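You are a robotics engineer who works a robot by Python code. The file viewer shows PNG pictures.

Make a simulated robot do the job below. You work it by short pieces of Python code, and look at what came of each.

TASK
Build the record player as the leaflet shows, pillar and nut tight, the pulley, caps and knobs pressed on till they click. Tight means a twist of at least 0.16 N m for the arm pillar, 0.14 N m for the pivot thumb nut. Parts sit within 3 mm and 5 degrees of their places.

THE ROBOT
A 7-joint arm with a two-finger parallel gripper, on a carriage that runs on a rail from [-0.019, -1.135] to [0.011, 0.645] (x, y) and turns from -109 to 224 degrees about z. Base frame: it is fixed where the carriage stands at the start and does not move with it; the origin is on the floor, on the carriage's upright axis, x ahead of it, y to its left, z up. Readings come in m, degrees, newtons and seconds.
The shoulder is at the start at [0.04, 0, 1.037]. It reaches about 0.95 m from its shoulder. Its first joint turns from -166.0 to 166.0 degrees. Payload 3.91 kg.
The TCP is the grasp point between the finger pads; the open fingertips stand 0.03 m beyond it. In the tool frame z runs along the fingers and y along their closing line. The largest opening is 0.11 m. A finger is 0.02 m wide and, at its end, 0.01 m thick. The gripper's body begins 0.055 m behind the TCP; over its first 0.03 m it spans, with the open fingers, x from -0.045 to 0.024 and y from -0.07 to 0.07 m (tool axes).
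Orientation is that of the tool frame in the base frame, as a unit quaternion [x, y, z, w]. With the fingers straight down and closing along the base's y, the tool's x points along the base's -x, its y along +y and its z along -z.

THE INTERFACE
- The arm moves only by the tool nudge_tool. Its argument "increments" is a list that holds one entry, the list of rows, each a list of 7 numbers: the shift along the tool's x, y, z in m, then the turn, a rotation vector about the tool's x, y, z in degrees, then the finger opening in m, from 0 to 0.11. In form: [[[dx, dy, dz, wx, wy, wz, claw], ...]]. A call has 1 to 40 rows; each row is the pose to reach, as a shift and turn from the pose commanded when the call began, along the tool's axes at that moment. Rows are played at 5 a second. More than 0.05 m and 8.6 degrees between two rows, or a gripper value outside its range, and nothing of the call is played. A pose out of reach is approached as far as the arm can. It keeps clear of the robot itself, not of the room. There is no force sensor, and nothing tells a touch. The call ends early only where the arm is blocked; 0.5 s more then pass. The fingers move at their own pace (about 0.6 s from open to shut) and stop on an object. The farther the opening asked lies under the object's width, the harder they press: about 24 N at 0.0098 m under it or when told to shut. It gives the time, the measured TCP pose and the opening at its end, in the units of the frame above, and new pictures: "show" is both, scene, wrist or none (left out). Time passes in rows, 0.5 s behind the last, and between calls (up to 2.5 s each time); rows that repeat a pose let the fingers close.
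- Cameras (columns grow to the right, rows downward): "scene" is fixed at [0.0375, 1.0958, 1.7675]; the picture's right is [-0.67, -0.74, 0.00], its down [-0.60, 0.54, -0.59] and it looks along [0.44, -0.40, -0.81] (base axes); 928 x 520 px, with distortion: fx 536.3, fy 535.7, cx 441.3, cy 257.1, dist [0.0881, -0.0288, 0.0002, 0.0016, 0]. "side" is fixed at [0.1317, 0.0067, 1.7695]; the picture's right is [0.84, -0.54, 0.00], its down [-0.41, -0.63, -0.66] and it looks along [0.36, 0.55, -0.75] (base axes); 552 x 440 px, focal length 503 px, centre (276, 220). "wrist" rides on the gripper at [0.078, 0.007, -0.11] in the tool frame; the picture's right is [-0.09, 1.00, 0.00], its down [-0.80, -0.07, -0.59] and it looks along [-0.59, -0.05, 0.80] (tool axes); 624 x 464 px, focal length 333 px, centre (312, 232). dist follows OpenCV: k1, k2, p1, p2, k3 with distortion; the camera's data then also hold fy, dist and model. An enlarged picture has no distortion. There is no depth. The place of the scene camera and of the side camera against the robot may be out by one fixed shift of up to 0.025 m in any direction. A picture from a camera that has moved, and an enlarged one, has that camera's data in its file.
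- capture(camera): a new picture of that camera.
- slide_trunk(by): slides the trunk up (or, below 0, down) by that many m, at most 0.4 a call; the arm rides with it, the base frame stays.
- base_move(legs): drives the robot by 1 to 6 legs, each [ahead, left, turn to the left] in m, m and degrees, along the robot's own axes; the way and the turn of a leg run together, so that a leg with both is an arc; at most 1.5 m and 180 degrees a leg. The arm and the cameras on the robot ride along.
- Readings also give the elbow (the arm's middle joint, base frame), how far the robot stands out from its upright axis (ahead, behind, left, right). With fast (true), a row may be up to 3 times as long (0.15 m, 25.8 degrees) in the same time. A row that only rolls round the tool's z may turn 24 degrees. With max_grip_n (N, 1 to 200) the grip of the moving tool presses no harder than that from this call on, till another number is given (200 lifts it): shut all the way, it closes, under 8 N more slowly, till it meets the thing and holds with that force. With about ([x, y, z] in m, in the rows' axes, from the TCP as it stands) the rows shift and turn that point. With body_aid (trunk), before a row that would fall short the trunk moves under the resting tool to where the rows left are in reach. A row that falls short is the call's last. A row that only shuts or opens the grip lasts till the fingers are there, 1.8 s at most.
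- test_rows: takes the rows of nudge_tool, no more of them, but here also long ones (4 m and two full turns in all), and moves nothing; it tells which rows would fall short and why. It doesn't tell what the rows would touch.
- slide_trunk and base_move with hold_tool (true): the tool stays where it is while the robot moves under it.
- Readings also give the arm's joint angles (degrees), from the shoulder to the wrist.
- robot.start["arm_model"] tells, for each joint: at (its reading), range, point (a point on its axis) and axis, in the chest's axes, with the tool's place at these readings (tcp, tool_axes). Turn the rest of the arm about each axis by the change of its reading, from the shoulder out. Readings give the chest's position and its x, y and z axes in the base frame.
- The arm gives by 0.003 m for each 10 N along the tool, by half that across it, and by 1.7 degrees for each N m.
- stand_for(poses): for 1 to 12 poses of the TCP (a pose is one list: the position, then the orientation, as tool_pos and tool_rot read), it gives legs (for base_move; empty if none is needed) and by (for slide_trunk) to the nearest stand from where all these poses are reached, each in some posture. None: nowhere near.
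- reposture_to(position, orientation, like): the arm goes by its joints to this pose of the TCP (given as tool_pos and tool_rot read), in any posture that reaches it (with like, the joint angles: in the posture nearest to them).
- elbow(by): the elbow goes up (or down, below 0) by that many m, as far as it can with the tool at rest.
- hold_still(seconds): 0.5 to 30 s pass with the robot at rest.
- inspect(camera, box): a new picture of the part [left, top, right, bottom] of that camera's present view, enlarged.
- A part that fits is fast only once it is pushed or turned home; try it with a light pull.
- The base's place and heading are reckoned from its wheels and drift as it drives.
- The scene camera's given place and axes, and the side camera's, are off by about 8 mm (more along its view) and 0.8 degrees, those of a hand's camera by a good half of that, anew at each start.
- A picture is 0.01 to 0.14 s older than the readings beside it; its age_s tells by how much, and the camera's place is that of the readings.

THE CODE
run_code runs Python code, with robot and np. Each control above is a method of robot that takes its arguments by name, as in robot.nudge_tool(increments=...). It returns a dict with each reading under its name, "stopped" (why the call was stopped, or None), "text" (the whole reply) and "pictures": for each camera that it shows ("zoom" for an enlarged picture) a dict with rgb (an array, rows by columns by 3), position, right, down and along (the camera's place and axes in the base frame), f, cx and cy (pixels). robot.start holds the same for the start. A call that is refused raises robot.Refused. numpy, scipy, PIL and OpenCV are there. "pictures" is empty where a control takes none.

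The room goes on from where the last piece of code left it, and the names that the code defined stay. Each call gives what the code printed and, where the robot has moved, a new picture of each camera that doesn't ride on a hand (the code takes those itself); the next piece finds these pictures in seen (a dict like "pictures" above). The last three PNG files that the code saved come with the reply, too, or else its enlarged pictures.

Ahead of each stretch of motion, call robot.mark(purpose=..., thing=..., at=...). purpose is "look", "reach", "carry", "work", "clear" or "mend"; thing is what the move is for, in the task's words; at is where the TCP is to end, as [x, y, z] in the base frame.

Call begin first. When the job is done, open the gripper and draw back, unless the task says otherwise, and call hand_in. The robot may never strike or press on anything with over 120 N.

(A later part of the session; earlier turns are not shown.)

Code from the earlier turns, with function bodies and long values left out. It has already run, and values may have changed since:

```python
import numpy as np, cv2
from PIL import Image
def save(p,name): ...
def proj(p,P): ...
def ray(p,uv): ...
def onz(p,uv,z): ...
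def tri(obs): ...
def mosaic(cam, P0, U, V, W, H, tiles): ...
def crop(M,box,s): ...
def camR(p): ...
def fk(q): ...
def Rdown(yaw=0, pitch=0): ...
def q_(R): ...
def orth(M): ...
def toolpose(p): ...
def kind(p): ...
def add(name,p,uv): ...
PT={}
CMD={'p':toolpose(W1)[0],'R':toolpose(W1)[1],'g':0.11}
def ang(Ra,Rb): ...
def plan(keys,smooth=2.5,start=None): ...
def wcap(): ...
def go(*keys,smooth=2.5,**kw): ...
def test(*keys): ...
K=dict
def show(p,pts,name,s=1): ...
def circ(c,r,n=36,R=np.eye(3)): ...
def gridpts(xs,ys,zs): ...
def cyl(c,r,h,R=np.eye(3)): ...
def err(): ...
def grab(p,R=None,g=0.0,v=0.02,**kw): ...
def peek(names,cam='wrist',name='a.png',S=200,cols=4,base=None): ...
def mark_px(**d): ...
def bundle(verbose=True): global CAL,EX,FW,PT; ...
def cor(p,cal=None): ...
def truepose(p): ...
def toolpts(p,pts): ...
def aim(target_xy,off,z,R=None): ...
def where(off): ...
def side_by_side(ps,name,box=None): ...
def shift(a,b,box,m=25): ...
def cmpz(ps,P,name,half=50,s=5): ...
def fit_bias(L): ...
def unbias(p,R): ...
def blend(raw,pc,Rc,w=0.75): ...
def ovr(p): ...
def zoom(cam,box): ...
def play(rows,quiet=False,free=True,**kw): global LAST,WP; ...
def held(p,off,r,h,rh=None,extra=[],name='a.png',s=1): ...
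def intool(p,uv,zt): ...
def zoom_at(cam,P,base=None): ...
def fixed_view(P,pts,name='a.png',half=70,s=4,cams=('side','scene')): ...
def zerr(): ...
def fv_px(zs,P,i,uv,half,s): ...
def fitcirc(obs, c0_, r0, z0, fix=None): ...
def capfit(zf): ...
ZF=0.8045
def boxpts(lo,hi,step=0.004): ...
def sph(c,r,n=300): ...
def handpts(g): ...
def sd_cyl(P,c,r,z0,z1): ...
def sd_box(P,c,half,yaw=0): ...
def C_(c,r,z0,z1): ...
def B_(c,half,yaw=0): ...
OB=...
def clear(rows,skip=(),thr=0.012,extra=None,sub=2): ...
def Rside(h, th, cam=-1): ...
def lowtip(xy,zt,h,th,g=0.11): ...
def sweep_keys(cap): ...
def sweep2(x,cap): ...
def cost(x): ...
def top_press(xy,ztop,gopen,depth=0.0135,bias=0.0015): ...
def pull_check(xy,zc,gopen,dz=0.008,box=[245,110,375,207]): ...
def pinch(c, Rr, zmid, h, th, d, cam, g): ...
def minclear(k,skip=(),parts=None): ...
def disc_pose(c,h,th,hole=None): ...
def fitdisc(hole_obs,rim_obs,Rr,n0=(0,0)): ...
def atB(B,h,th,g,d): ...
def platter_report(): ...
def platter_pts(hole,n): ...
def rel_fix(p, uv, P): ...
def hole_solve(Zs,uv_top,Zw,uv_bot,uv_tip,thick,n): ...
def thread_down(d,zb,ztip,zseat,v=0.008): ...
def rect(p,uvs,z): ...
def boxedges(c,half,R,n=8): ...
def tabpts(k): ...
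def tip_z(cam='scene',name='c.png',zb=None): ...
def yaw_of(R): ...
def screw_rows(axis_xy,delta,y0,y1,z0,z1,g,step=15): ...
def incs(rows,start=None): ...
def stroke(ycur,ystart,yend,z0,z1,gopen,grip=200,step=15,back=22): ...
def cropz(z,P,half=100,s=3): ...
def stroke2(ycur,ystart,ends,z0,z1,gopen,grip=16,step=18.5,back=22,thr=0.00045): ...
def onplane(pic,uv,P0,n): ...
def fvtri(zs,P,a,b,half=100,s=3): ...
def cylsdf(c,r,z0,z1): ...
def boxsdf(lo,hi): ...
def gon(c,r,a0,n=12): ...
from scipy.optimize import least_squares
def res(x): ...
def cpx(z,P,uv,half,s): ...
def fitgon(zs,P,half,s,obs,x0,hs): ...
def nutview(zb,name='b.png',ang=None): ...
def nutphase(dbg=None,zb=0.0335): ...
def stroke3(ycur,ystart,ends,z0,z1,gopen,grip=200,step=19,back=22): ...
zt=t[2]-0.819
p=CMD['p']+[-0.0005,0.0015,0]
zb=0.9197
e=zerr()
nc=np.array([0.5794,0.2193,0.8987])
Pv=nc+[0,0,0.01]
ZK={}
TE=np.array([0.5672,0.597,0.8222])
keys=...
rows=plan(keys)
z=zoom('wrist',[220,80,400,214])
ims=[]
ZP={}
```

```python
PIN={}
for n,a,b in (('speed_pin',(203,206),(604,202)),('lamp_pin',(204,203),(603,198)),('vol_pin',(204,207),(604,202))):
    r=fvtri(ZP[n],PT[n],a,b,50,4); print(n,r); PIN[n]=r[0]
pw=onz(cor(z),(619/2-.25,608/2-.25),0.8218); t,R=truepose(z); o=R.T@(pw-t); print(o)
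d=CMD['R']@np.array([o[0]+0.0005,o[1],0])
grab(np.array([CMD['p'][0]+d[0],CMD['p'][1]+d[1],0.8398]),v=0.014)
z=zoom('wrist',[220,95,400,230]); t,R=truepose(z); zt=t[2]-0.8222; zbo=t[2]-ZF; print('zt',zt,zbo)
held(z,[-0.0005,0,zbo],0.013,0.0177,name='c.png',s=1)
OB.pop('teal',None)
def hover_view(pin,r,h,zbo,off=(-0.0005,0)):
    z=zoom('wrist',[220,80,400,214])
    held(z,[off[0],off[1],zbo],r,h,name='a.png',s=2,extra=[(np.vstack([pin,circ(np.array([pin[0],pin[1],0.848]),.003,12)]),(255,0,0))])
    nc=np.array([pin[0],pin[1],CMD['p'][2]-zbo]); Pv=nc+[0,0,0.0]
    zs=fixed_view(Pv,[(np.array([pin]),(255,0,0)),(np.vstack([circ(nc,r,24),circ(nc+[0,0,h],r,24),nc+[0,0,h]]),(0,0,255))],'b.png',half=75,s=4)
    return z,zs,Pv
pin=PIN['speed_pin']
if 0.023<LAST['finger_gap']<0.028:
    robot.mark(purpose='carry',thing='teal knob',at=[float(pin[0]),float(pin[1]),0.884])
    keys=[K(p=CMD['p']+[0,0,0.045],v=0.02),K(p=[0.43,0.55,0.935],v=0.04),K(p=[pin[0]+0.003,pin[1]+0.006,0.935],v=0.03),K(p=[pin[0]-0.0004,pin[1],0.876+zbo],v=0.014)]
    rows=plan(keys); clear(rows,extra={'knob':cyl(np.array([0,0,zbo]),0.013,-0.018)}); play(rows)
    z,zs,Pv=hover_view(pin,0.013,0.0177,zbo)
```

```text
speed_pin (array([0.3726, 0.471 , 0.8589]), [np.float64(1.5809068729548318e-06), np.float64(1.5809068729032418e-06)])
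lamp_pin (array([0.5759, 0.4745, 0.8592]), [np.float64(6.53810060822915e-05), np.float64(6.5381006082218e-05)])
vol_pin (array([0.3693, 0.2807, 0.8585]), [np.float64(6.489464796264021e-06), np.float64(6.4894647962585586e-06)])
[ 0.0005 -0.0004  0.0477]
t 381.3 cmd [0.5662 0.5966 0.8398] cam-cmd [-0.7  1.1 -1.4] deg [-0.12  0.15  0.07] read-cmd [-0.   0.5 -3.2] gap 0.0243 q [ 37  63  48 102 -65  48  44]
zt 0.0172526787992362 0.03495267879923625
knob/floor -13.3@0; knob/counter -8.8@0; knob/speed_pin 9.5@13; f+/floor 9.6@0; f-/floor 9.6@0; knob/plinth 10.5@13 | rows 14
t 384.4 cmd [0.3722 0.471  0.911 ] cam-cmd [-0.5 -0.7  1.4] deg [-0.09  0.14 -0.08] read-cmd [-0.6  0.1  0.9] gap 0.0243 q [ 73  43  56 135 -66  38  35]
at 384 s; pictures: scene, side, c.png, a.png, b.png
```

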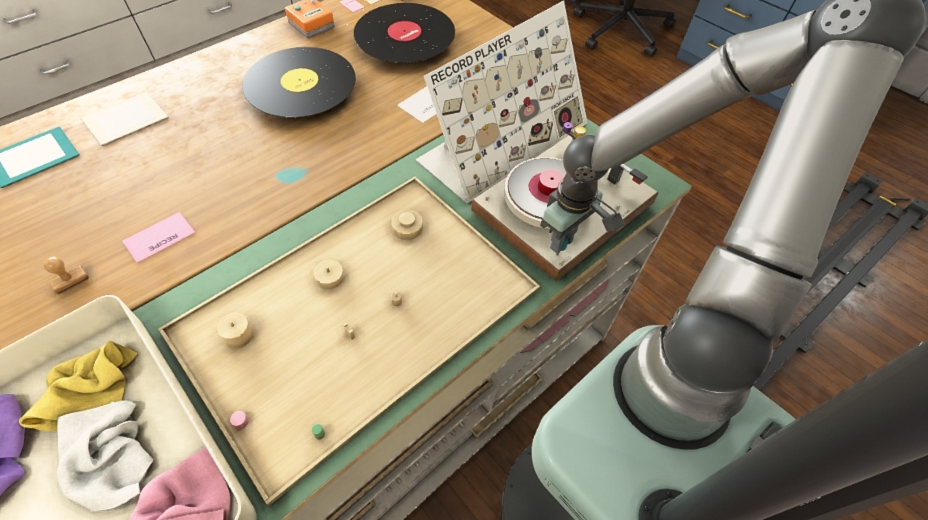

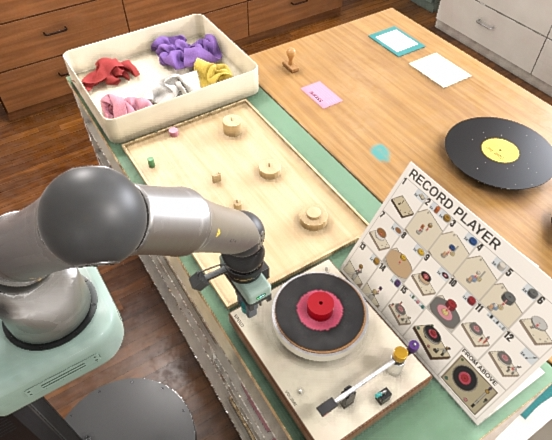

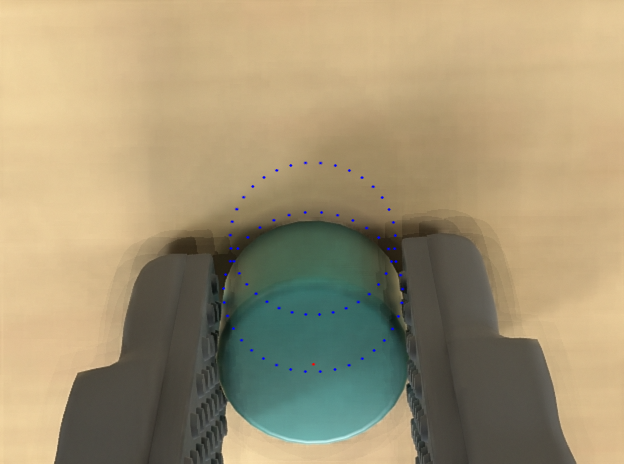

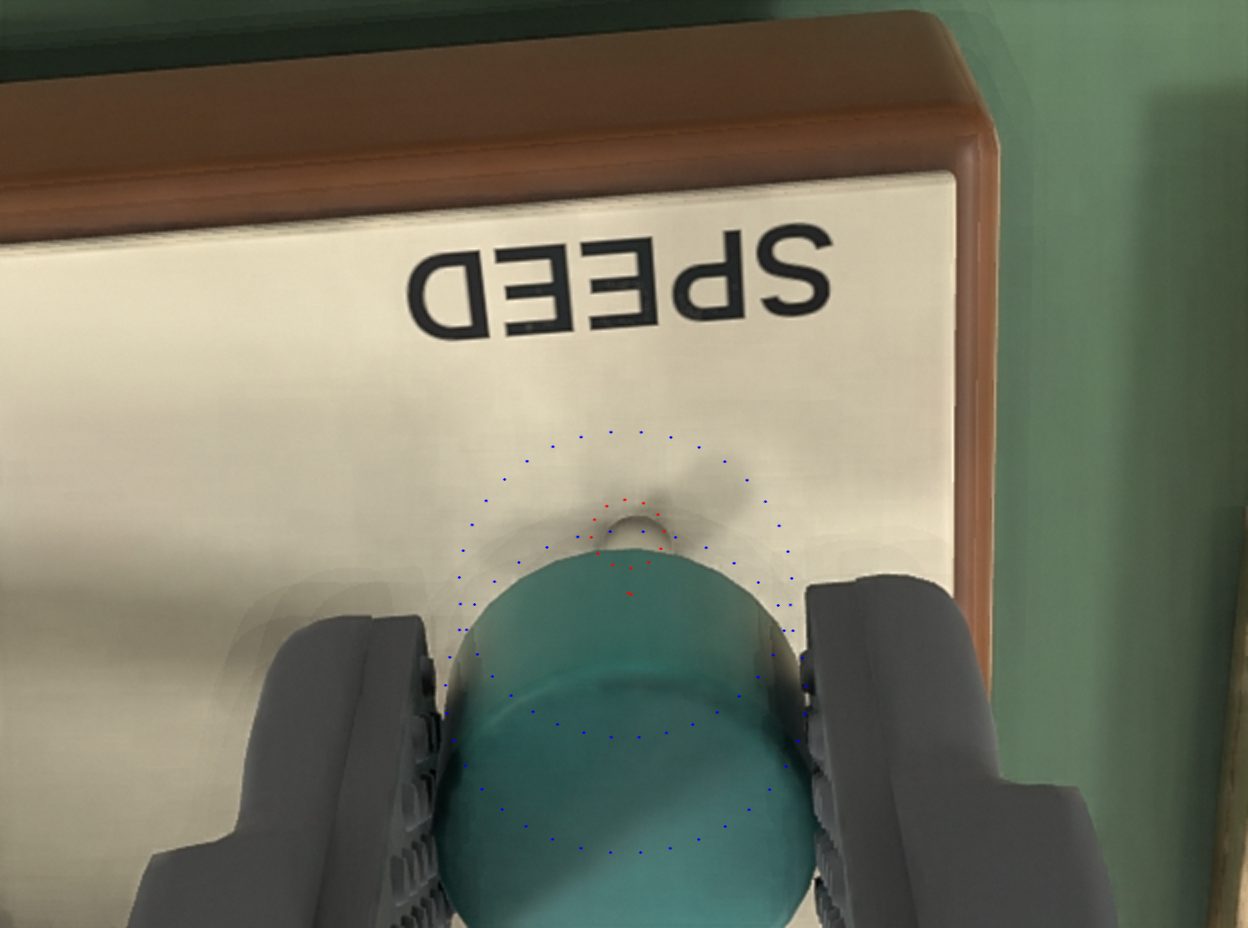

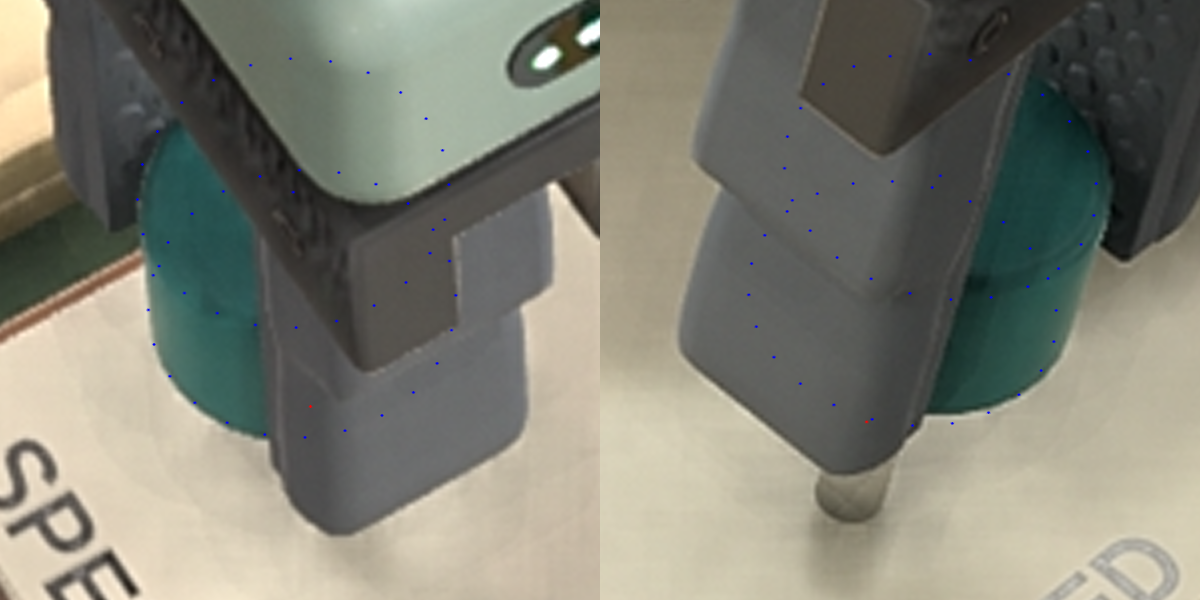

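```python
from scipy.spatial import ConvexHull
def fitcyl(zs,P,half,s,obs,x0,r,h):
    def res(x):
        out=[]
        for i in (0,1):
            pts=np.vstack([circ(np.array(x),r,90),circ(np.array(x)+[0,0,h-0.001],r,90),circ(np.array(x)+[0,0,h],r-0.001,90)])
            V=proj(cor(zs[i]),pts); H=ConvexHull(V)
            for j,uv in obs:
                if j==i:
                    q=np.array(fv_px(zs,P,i,uv,half,s)); out.append((H.equations[:,:2]@q+H.equations[:,2]).max())
        return np.array(out)
    f=least_squares(res,x0,x_scale=1e-3,diff_step=1e-5); print(np.round(f.x,4),np.round(f.fun,1)); return f.x
obs=[(1,q) for q in [(935,414),(990,406),(1025,390),(1050,365),(1068,320),(1090,245),(1040,85),(1075,110),(1100,150)]]+[(0,q) for q in [(139,210),(148,300),(160,360),(200,408),(262,437),(165,125)]]
xk=fitcyl(zs,Pv,75,4,obs,Pv,0.013,0.0177); print('corr',np.round((pin-xk)*1000,1))
t,R=truepose(z)
pb=intool(z,(637/2-.25,516/2-.25),zbo+xk[2]-0.848)-[0.003,0,0]; kb=intool(z,(624/2-.25,549/2-.25),zbo)-[0.013,0,0]; print(np.round(pb*1000,1),np.round(kb*1000,1),np.round(R@(pb-kb)*1000,1))
```

```text
[0.3723 0.4702 0.8772] [-0.2 -0.3 -0.1 -0.   0.4  0.6 -0.2  0.1  0.4  0.2 -0.2 -0.7 -0.5  0.5  0.4]
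corr [  0.4   0.8 -18.3]
[-2.4  1.1 64.1] [-1.9  0.9 35. ] [  0.5   0.2 -29.2]
at 384 s; pictures: none, as the robot has not moved
```

```python
def set_on(d,zb):
    p=CMD['p']+[d[0],d[1],0]
    go(K(p=p-[0,0,zb-0.862],v=0.008),K(p=p-[0,0,zb-0.853],v=0.003),smooth=1.5,free=False)
    e=zerr(); print('zerr',e)
    if e<0.004:
        go(K(p=p-[0,0,zb-0.8465],v=0.003),smooth=1.5,free=False); print('zerr',zerr())
def seat_view(pin,r,h,zb=0.848,name='b.png'):
    nc=np.array([pin[0],pin[1],zb]); Pv=np.array([pin[0],pin[1],0.848+h/2])
    return fixed_view(Pv,[(np.vstack([circ(nc,r,24),circ(nc+[0,0,h],r,24),nc+[0,0,h]]),(0,0,255))],name,half=75,s=4),Pv
set_on((0.0004,0.0008),xk[2])
zs,Pv=seat_view(pin,0.013,0.0177)
z=zoom('wrist',[220,80,400,214]); Image.fromarray(z['rgb']).save('a.png')
```

```text
t 386.2 cmd [0.3726 0.4718 0.8868] cam-cmd [ 0.8 -2.   0.3] deg [-0.01  0.1  -0.12] read-cmd [-1.5 -0.6  0.9] gap 0.0243 q [ 69  45  51 134 -71  36  39]
zerr 0.0005627556741920004
t 387.1 cmd [0.3726 0.4718 0.8803] cam-cmd [-1.  -0.7  1.6] deg [-0.12  0.1  -0.1 ] read-cmd [-1.5 -1.2  2.1] gap 0.0244 q [ 68  46  50 134 -72  36  40]
zerr 0.0018220064773690702
at 387 s; pictures: scene, side, b.png, a.png
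```

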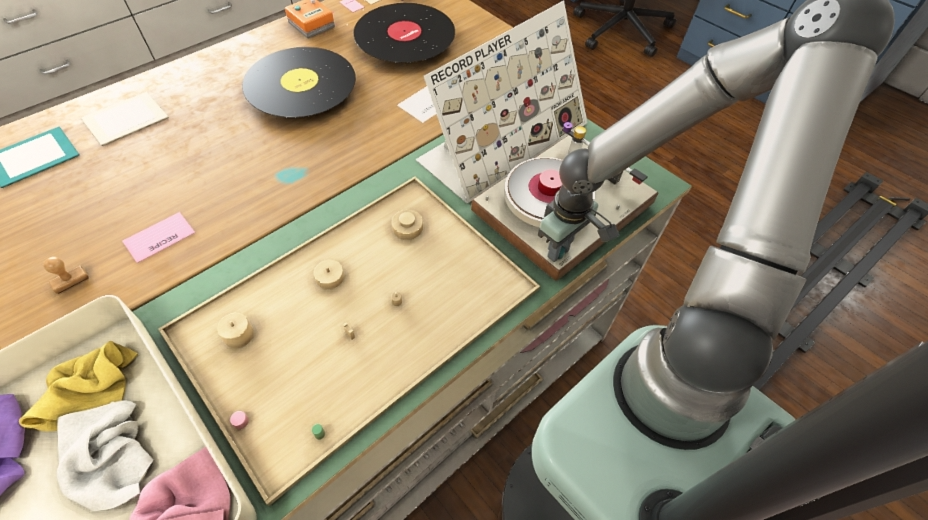

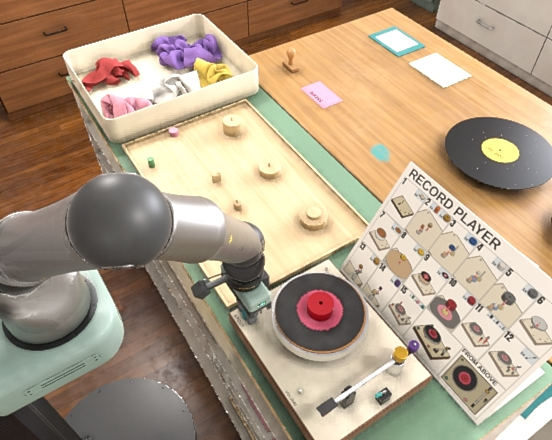

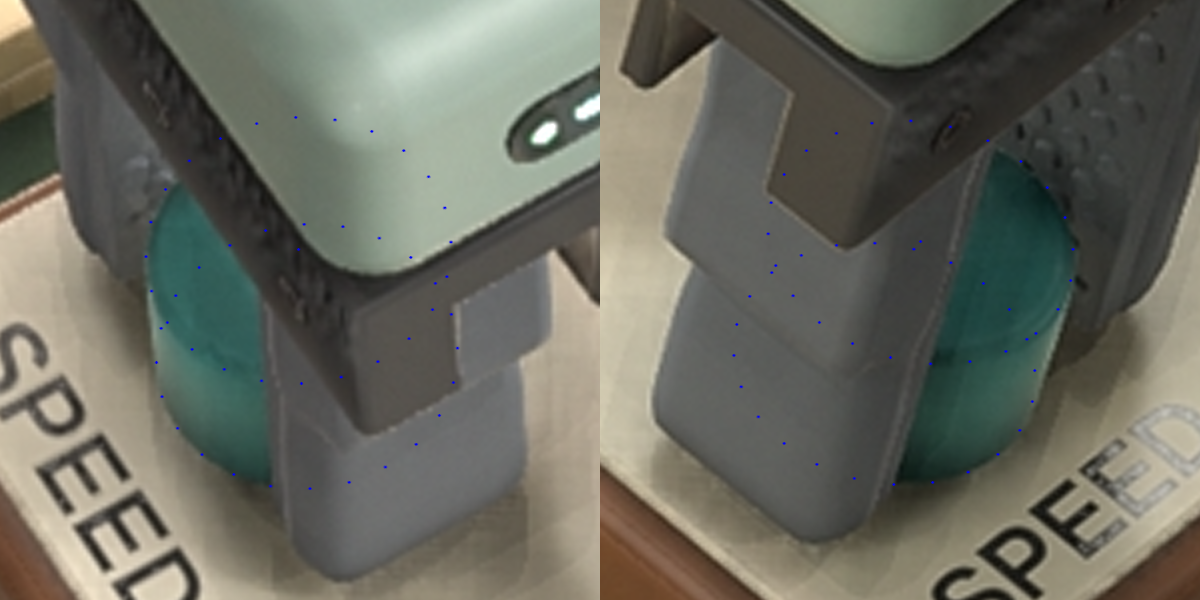

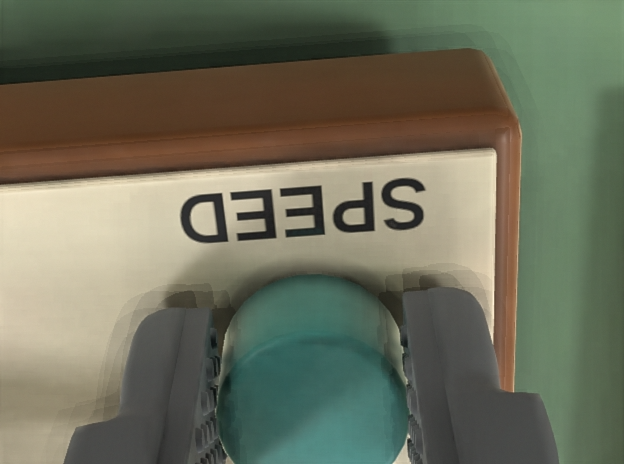

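```python
xy=CMD['p'][:2].copy()+[0.0005,0]
robot.mark(purpose='work',thing='teal knob',at=[float(xy[0]),float(xy[1]),0.895])
zc=top_press(xy,0.8657,0.036); print('zerr',zerr())
zs,Pv=seat_view(pin,0.013,0.0177,name='c.png')
a,b=pull_check(xy,zc,0.036,dz=0.009,box=[235,100,385,212])
Image.fromarray(np.hstack([a['rgb'],b['rgb']])).save('a.png')
zs,Pv=seat_view(pin,0.013,0.0177)
```

```text
t 389.9 cmd [0.3731 0.4718 0.8817] cam-cmd [-1.2 -0.6  5. ] deg [-0.02  0.12 -0.04] read-cmd [-1.7  0.8  5.3] gap 0.0244 q [ 69  45  51 134 -71  36  39]
zerr 0.005156831895445091
t 393.0 cmd [0.3731 0.4718 0.8862] cam-cmd [ 0.6 -0.1 -0. ] deg [ 0.03  0.31 -0.14] read-cmd [ 0.4 -1.2  0.5] gap 0.0257 q [ 69  45  51 134 -71  36  39]
t 393.9 cmd [0.3731 0.4718 0.8912] cam-cmd [ 0.2 -0.6 -0.9] deg [ 0.01  0.2  -0.04] read-cmd [ 0.3 -0.2  1.4] gap 0.0257 q [ 70  45  52 134 -69  36  38]
at 394 s; pictures: scene, side, c.png, a.png, b.png
```

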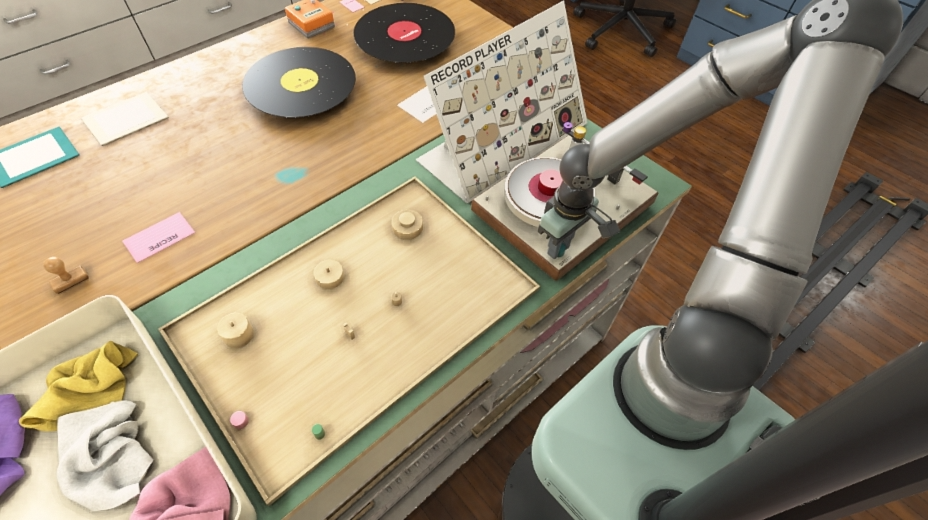

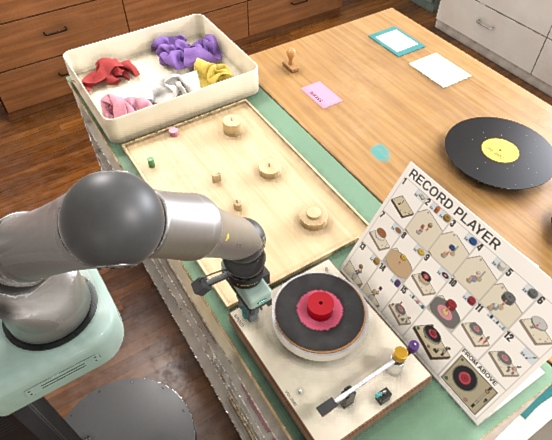

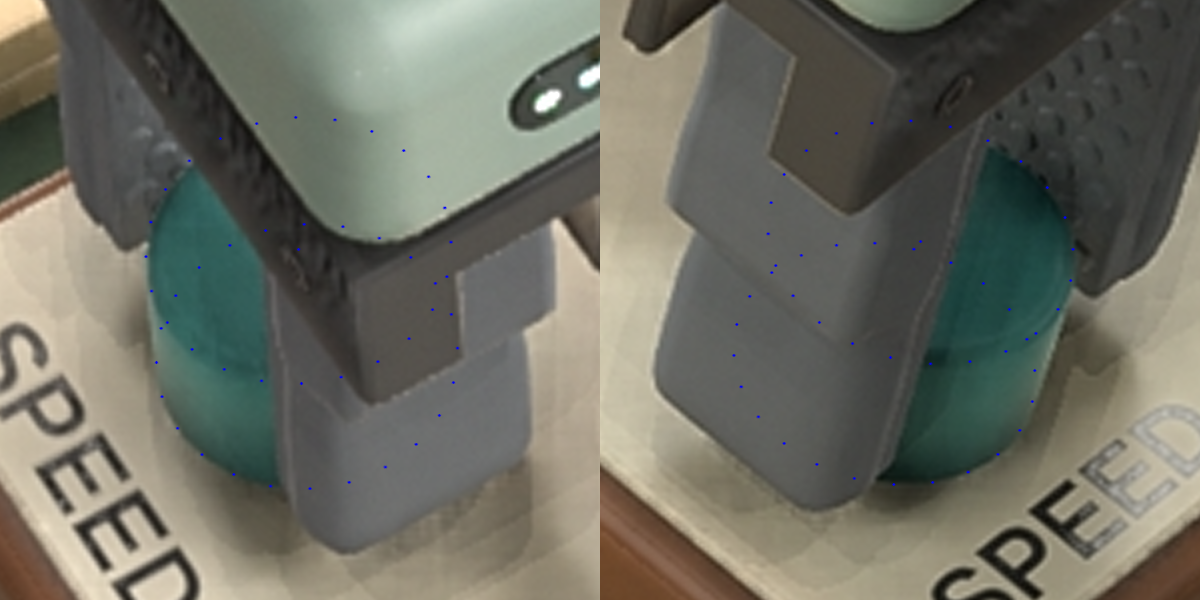

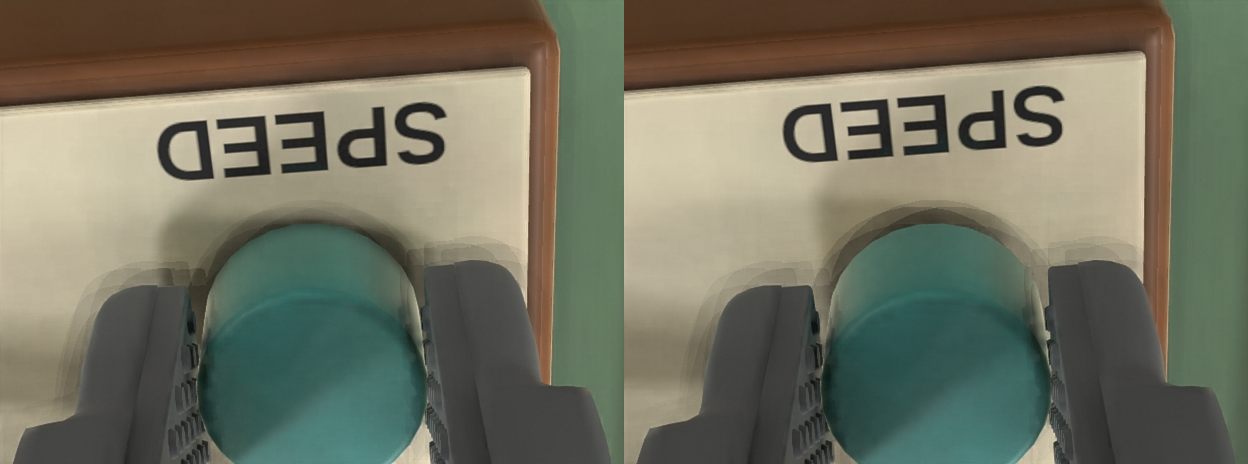

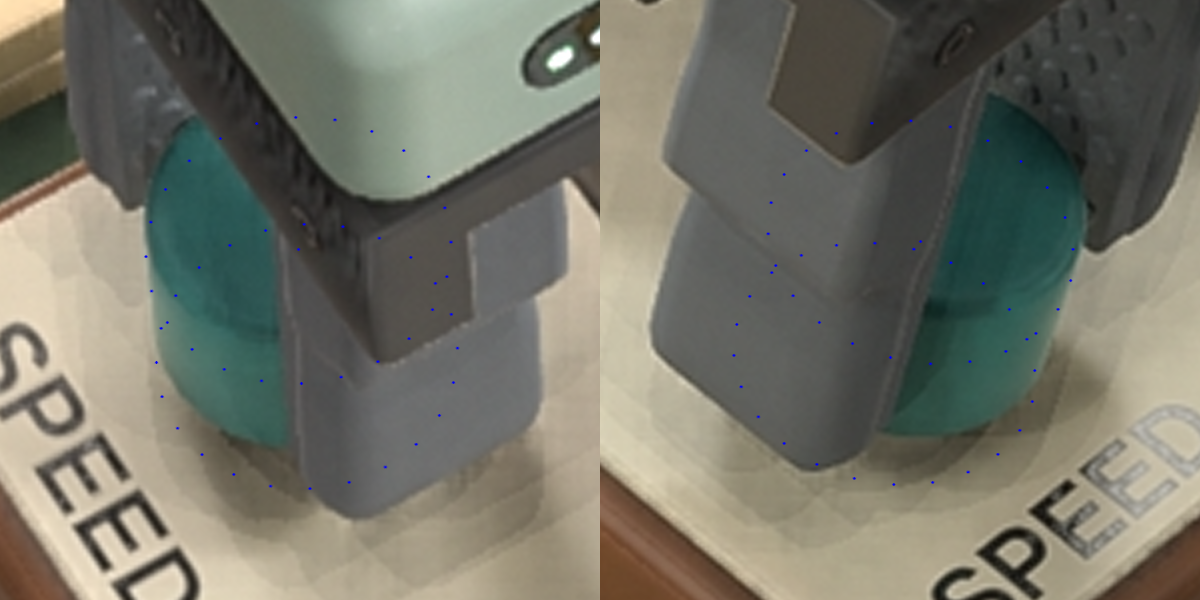

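```python
def top_press(xy,ztop,gopen,depth=0.0135,bias=0.0015,pre=()):
    zc=ztop+0.031-bias
    go(*pre,K(g=gopen,hold=1.2),K(p=[xy[0],xy[1],zc+0.0075],v=0.012),K(hold=1.8),K(g=0.0,hold=1.3),K(p=[xy[0],xy[1],zc+0.002],v=0.005),smooth=1,quiet=True,max_grip_n=200)
    if LAST['finger_gap']>0.006: print('fingers not shut',LAST['finger_gap']); return None
    go(K(p=[xy[0],xy[1],zc-depth],v=0.005),K(hold=0.7),smooth=1,free=False)
    return zc
robot.mark(purpose='mend',thing='teal knob',at=[float(xy[0]),float(xy[1]),0.895])
zc=top_press(xy,0.8657,0.036,pre=(K(p=CMD['p']-[0,0,0.0055],v=0.004),K(hold=1))); print('zerr',zerr())
zs,Pv=seat_view(pin,0.013,0.0177,name='c.png')
```

```text
t 398.3 cmd [0.3731 0.4718 0.8817] cam-cmd [-1.3 -1.8 16.9] deg [-0.26 -0.03  0.03] read-cmd [ 0.6  0.3 15.6] gap 0.0002 q [ 70  44  53 134 -69  37  37]
zerr 0.016302185640369136
at 398 s; pictures: scene, side, c.png
```

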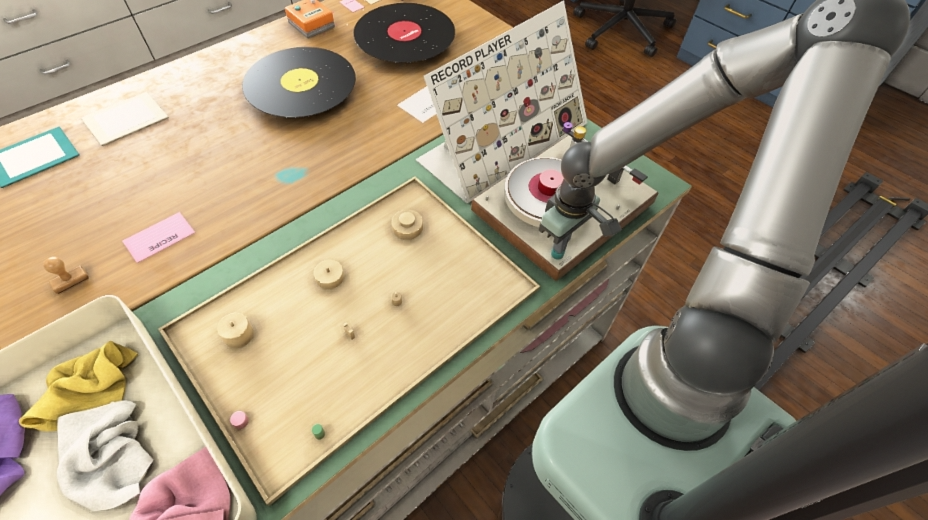

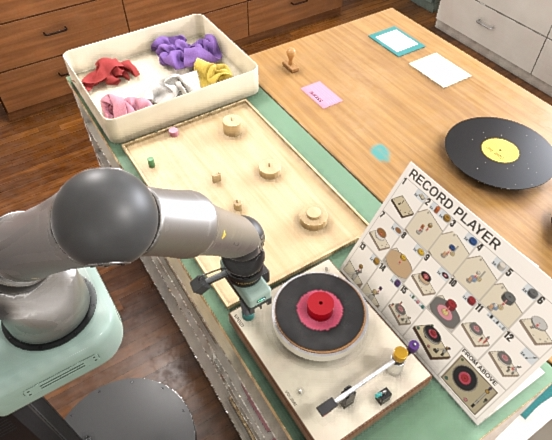

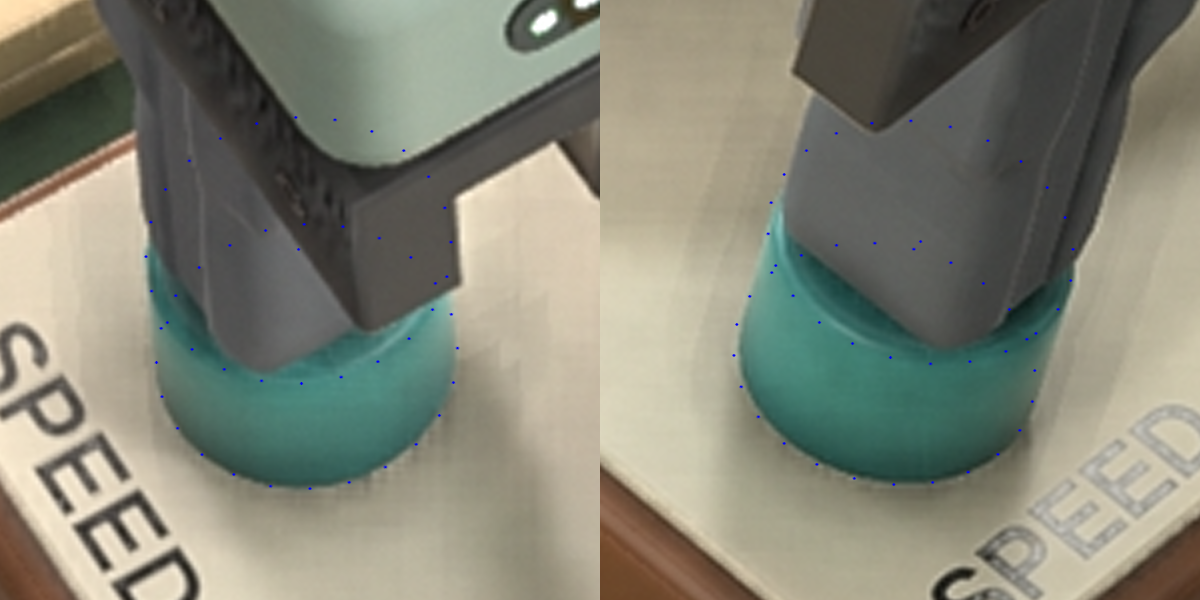

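```python
def pull_check(xy,zc,gopen,dz=0.011,box=[235,100,385,212]):
    go(K(p=[xy[0],xy[1],zc+0.003],v=0.011),K(hold=0.8),K(g=gopen,hold=1.8),K(p=[xy[0],xy[1],zc-dz],v=0.01),smooth=1,quiet=True)
    play([(CMD['p'],CMD['R'],0.0)],max_grip_n=2.5); a=zoom('wrist',box)
    go(K(p=CMD['p']+[0,0,0.005],v=0.0025),smooth=1); b=zoom('wrist',box)
    return a,b
robot.mark(purpose='work',thing='teal knob',at=[float(xy[0]),float(xy[1]),0.892])
a,b=pull_check(xy,0.898,0.036)
Image.fromarray(np.hstack([a['rgb'],b['rgb']])).save('a.png')
zs,Pv=seat_view(pin,0.013,0.0177)
```

```text
t 401.8 cmd [0.3731 0.4718 0.887 ] cam-cmd [-1.1 -0.7  0.2] deg [ 0.07  0.07 -0.03] read-cmd [-1.3 -0.   1.7] gap 0.0251 q [ 69  45  51 134 -70  36  38]
t 402.8 cmd [0.3731 0.4718 0.892 ] cam-cmd [-0.8 -0.4 -0.2] deg [ 0.09  0.16 -0.14] read-cmd [-0.5 -1.  -0.6] gap 0.0259 q [ 69  44  51 134 -69  36  38]
at 403 s; pictures: scene, side, a.png, b.png
```

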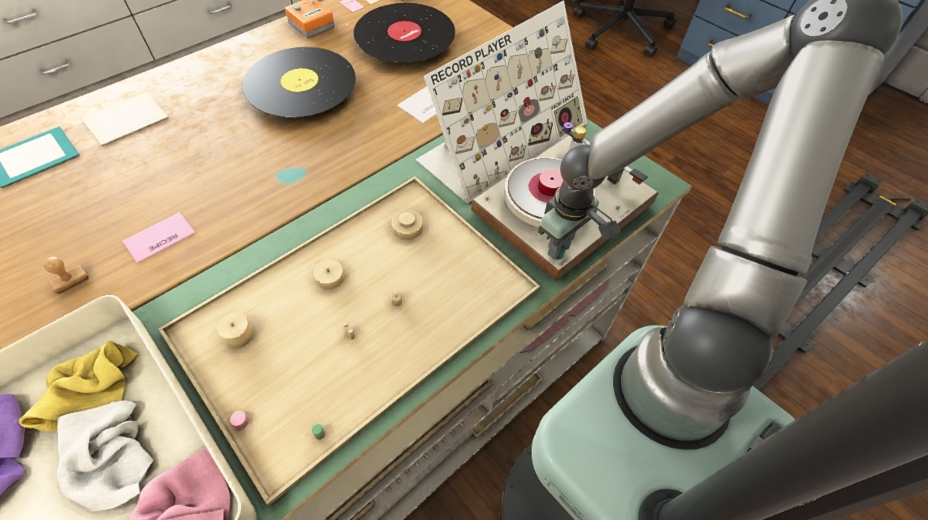

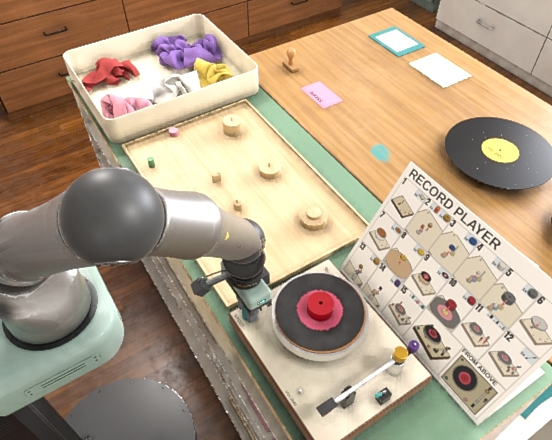

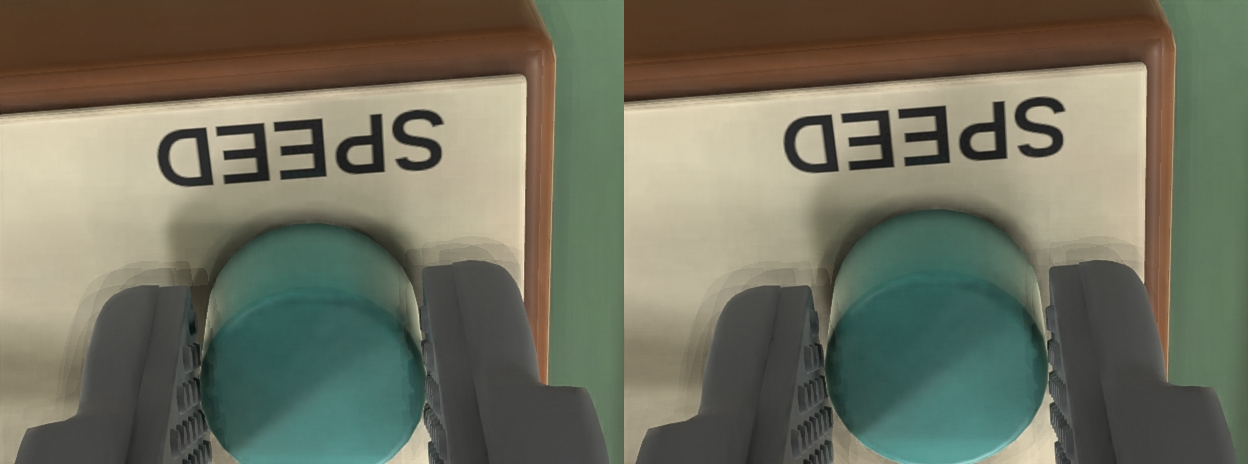

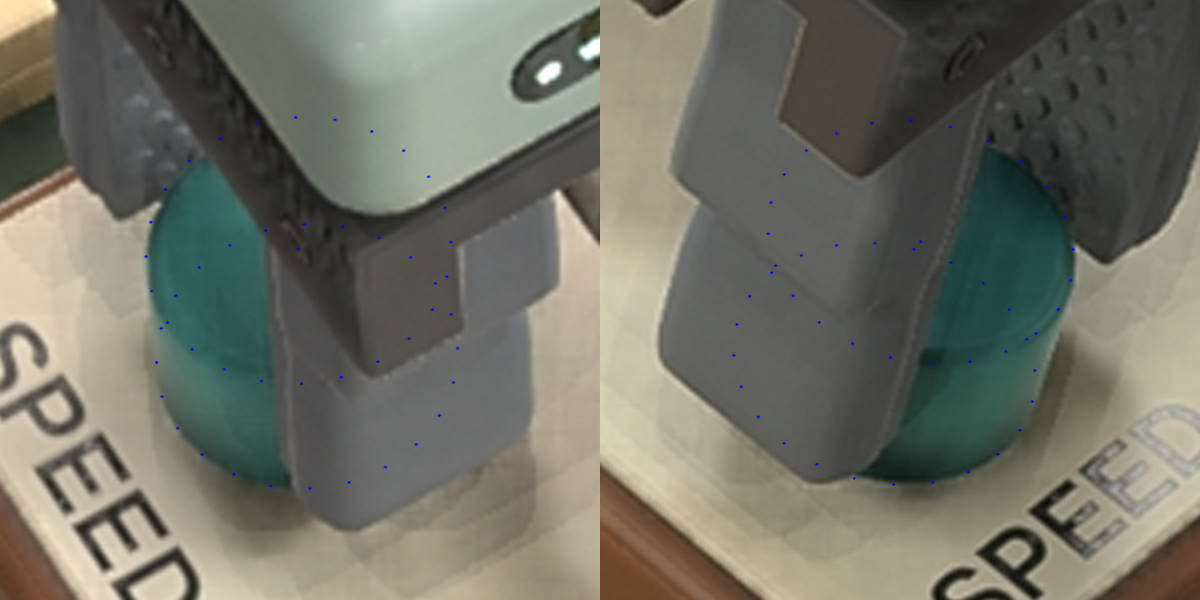

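```python
OB['teal3']=cylsdf(PIN['speed_pin'],0.013,0.848,0.866); OB.pop('speed_pin',None)
GR=np.array([0.4047,1.0416,0.8315])
robot.mark(purpose='clear',thing='teal knob',at=[float(xy[0]),float(xy[1]),0.925])
keys=[K(g=0.036,hold=1.3),K(p=[xy[0],xy[1]+0.002,0.925],v=0.02),K(p=[0.40,0.75,0.95],R=Rdown(5),v=0.045),K(p=[GR[0],GR[1]-0.015,0.93],R=Rdown(10),v=0.045),K(p=[GR[0],GR[1],0.883],v=0.02)]
rows=plan(keys); clear(rows[2:]); print(robot.test_rows(increments=incs(rows))['text'][:200])
robot.mark(purpose='reach',thing='green cap',at=[float(GR[0]),float(GR[1]),0.841])
play(rows,max_grip_n=200)
z=zoom('wrist',[220,80,400,214])
show(z,[(np.vstack([circ(GR,.009,24),GR,circ(np.array([GR[0],GR[1],ZF]),.009,24)]),(255,0,0))],'a.png',s=2)
```

```text
f-/teal3 7.5@0; f+/teal3 9.2@0 | rows 19
every row is in reach
t 407.4 cmd [0.4047 1.0416 0.883 ] cam-cmd [ 0.3 -0.7 -1.4] deg [-0.07  0.11 -0.35] read-cmd [-0.6 -0.5 -0.9] gap 0.036 q [-15  63  53  96 -60  55  82]
at 407 s; pictures: scene, side, a.png
```

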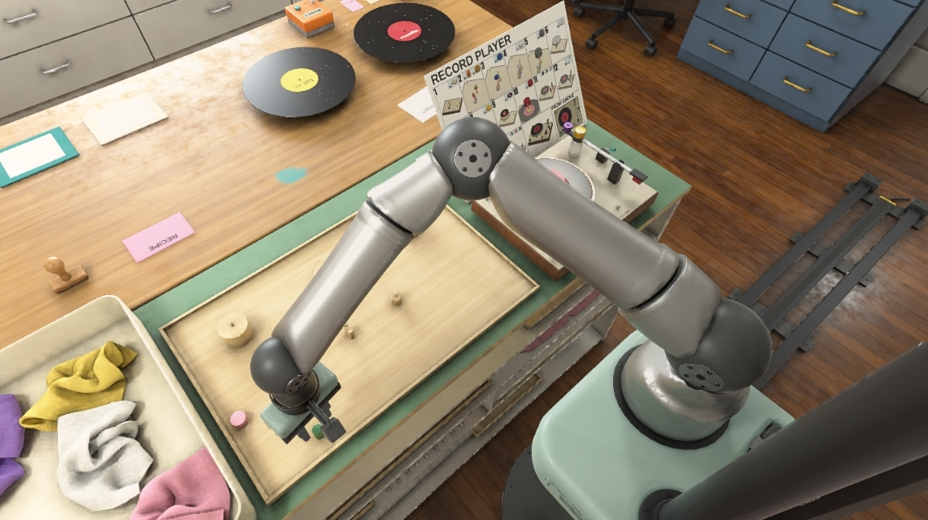

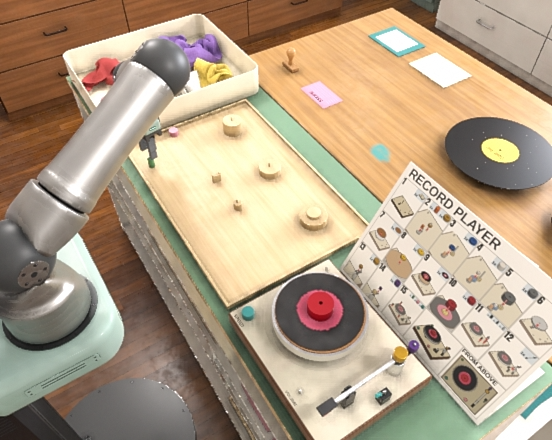

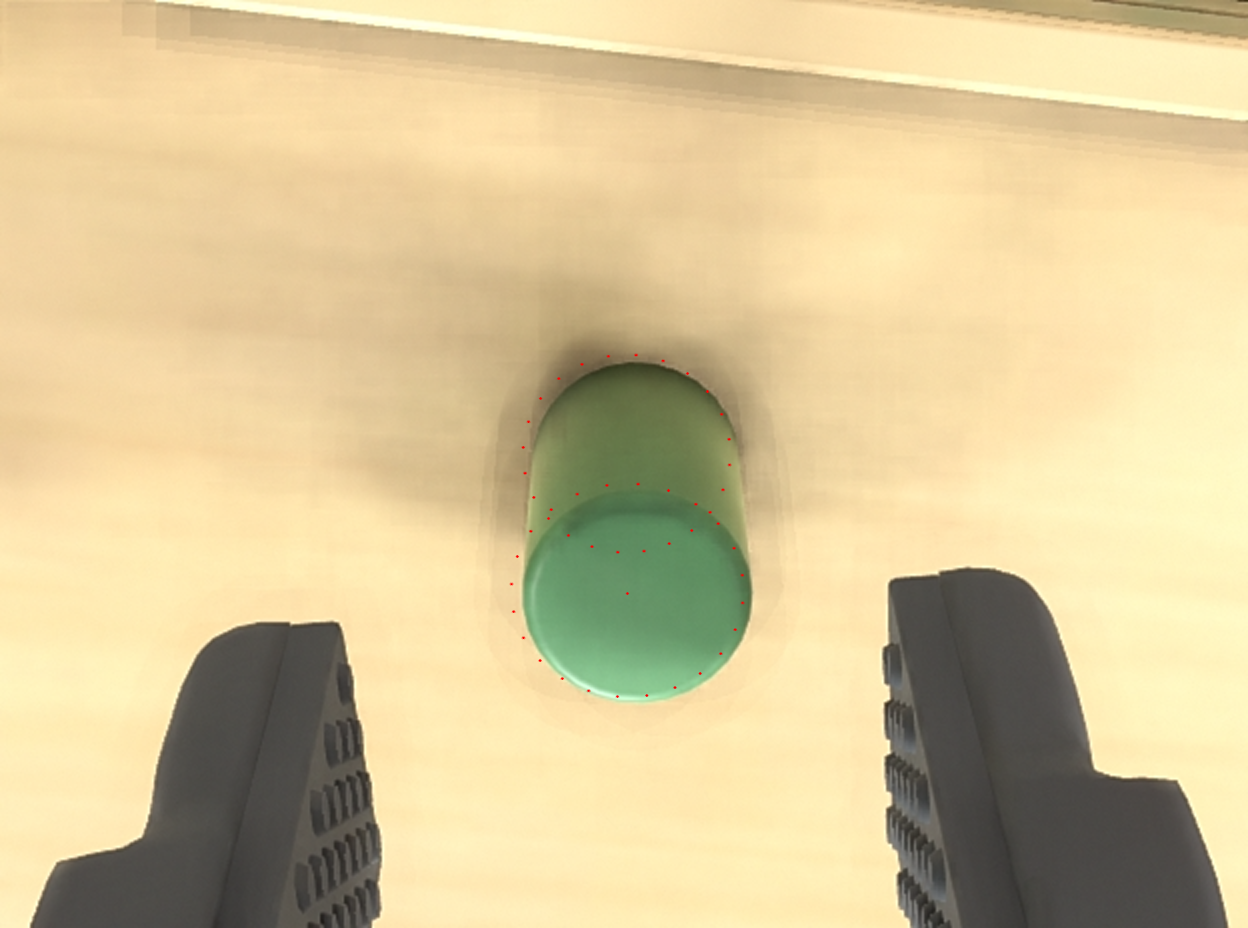

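```python
pw=onz(cor(z),(637/2-.25,599/2-.25),0.8312); t,R=truepose(z); o=R.T@(pw-t); print(o)
d=CMD['R']@np.array([o[0]+0.0005,o[1],0])
grab(np.array([CMD['p'][0]+d[0],CMD['p'][1]+d[1],0.8435]),v=0.015)
z=zoom('wrist',[220,95,400,230]); t,R=truepose(z); zbo=t[2]-ZF; print('zbo',zbo)
held(z,[-0.0005,0,zbo-0.027],0.009,0.027,name='c.png',s=1)
OB.pop('green',None)
def hover_view(pin,r,h,zbo,off=(-0.0005,0)):
    z=zoom('wrist',[220,80,400,214])
    held(z,[off[0],off[1],zbo-h],r,h,name='a.png',s=2,extra=[(np.vstack([pin,circ(np.array([pin[0],pin[1],0.848]),.003,12)]),(255,0,0))])
    nc=np.array([pin[0],pin[1],CMD['p'][2]-zbo]); Pv=nc+[0,0,0.003]
    zs=fixed_view(Pv,[(np.array([pin]),(255,0,0)),(np.vstack([circ(nc,r,24),circ(nc+[0,0,h],r,24),nc+[0,0,h]]),(0,0,255))],'b.png',half=75,s=4)
    return z,zs,Pv
pin=PIN['lamp_pin']
if 0.015<LAST['finger_gap']<0.020:
    robot.mark(purpose='carry',thing='green cap',at=[float(pin[0]),float(pin[1]),0.887])
    keys=[K(p=CMD['p']+[0,-0.003,0.05],v=0.022),K(p=[0.50,0.75,0.955],v=0.045),K(p=[pin[0],pin[1]+0.02,0.95],v=0.045),K(p=[pin[0]-0.0004,pin[1]+0.0005,0.867+zbo],v=0.014)]
    rows=plan(keys); clear(rows,extra={'knob':cyl(np.array([0,0,zbo]),0.009,0.027)}); play(rows)
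    z,zs,Pv=hover_view(pin,0.009,0.027,zbo)
```

```text
[-0.0007  0.0009  0.0515]
t 409.2 cmd [0.4047 1.0425 0.8435] cam-cmd [ 0.7 -1.1 -1.4] deg [0.02 0.07 0.29] read-cmd [-0.9 -0.8 -0.7] gap 0.0169 q [-16  66  50  94 -63  52  82]
zbo 0.03865301386891595
knob/floor 5.1@0; knob/lamp_pin 9.4@21; knob/counter 9.6@0 | rows 22
t 414.1 cmd [0.5755 0.475  0.9057] cam-cmd [-1.  -1.   1.1] deg [-0.06  0.08  0.25] read-cmd [-2.1 -2.5 -0.4] gap 0.0166 q [ 52  60  55  98 -59  56  16]
at 414 s; pictures: scene, side, c.png, a.png, b.png
```

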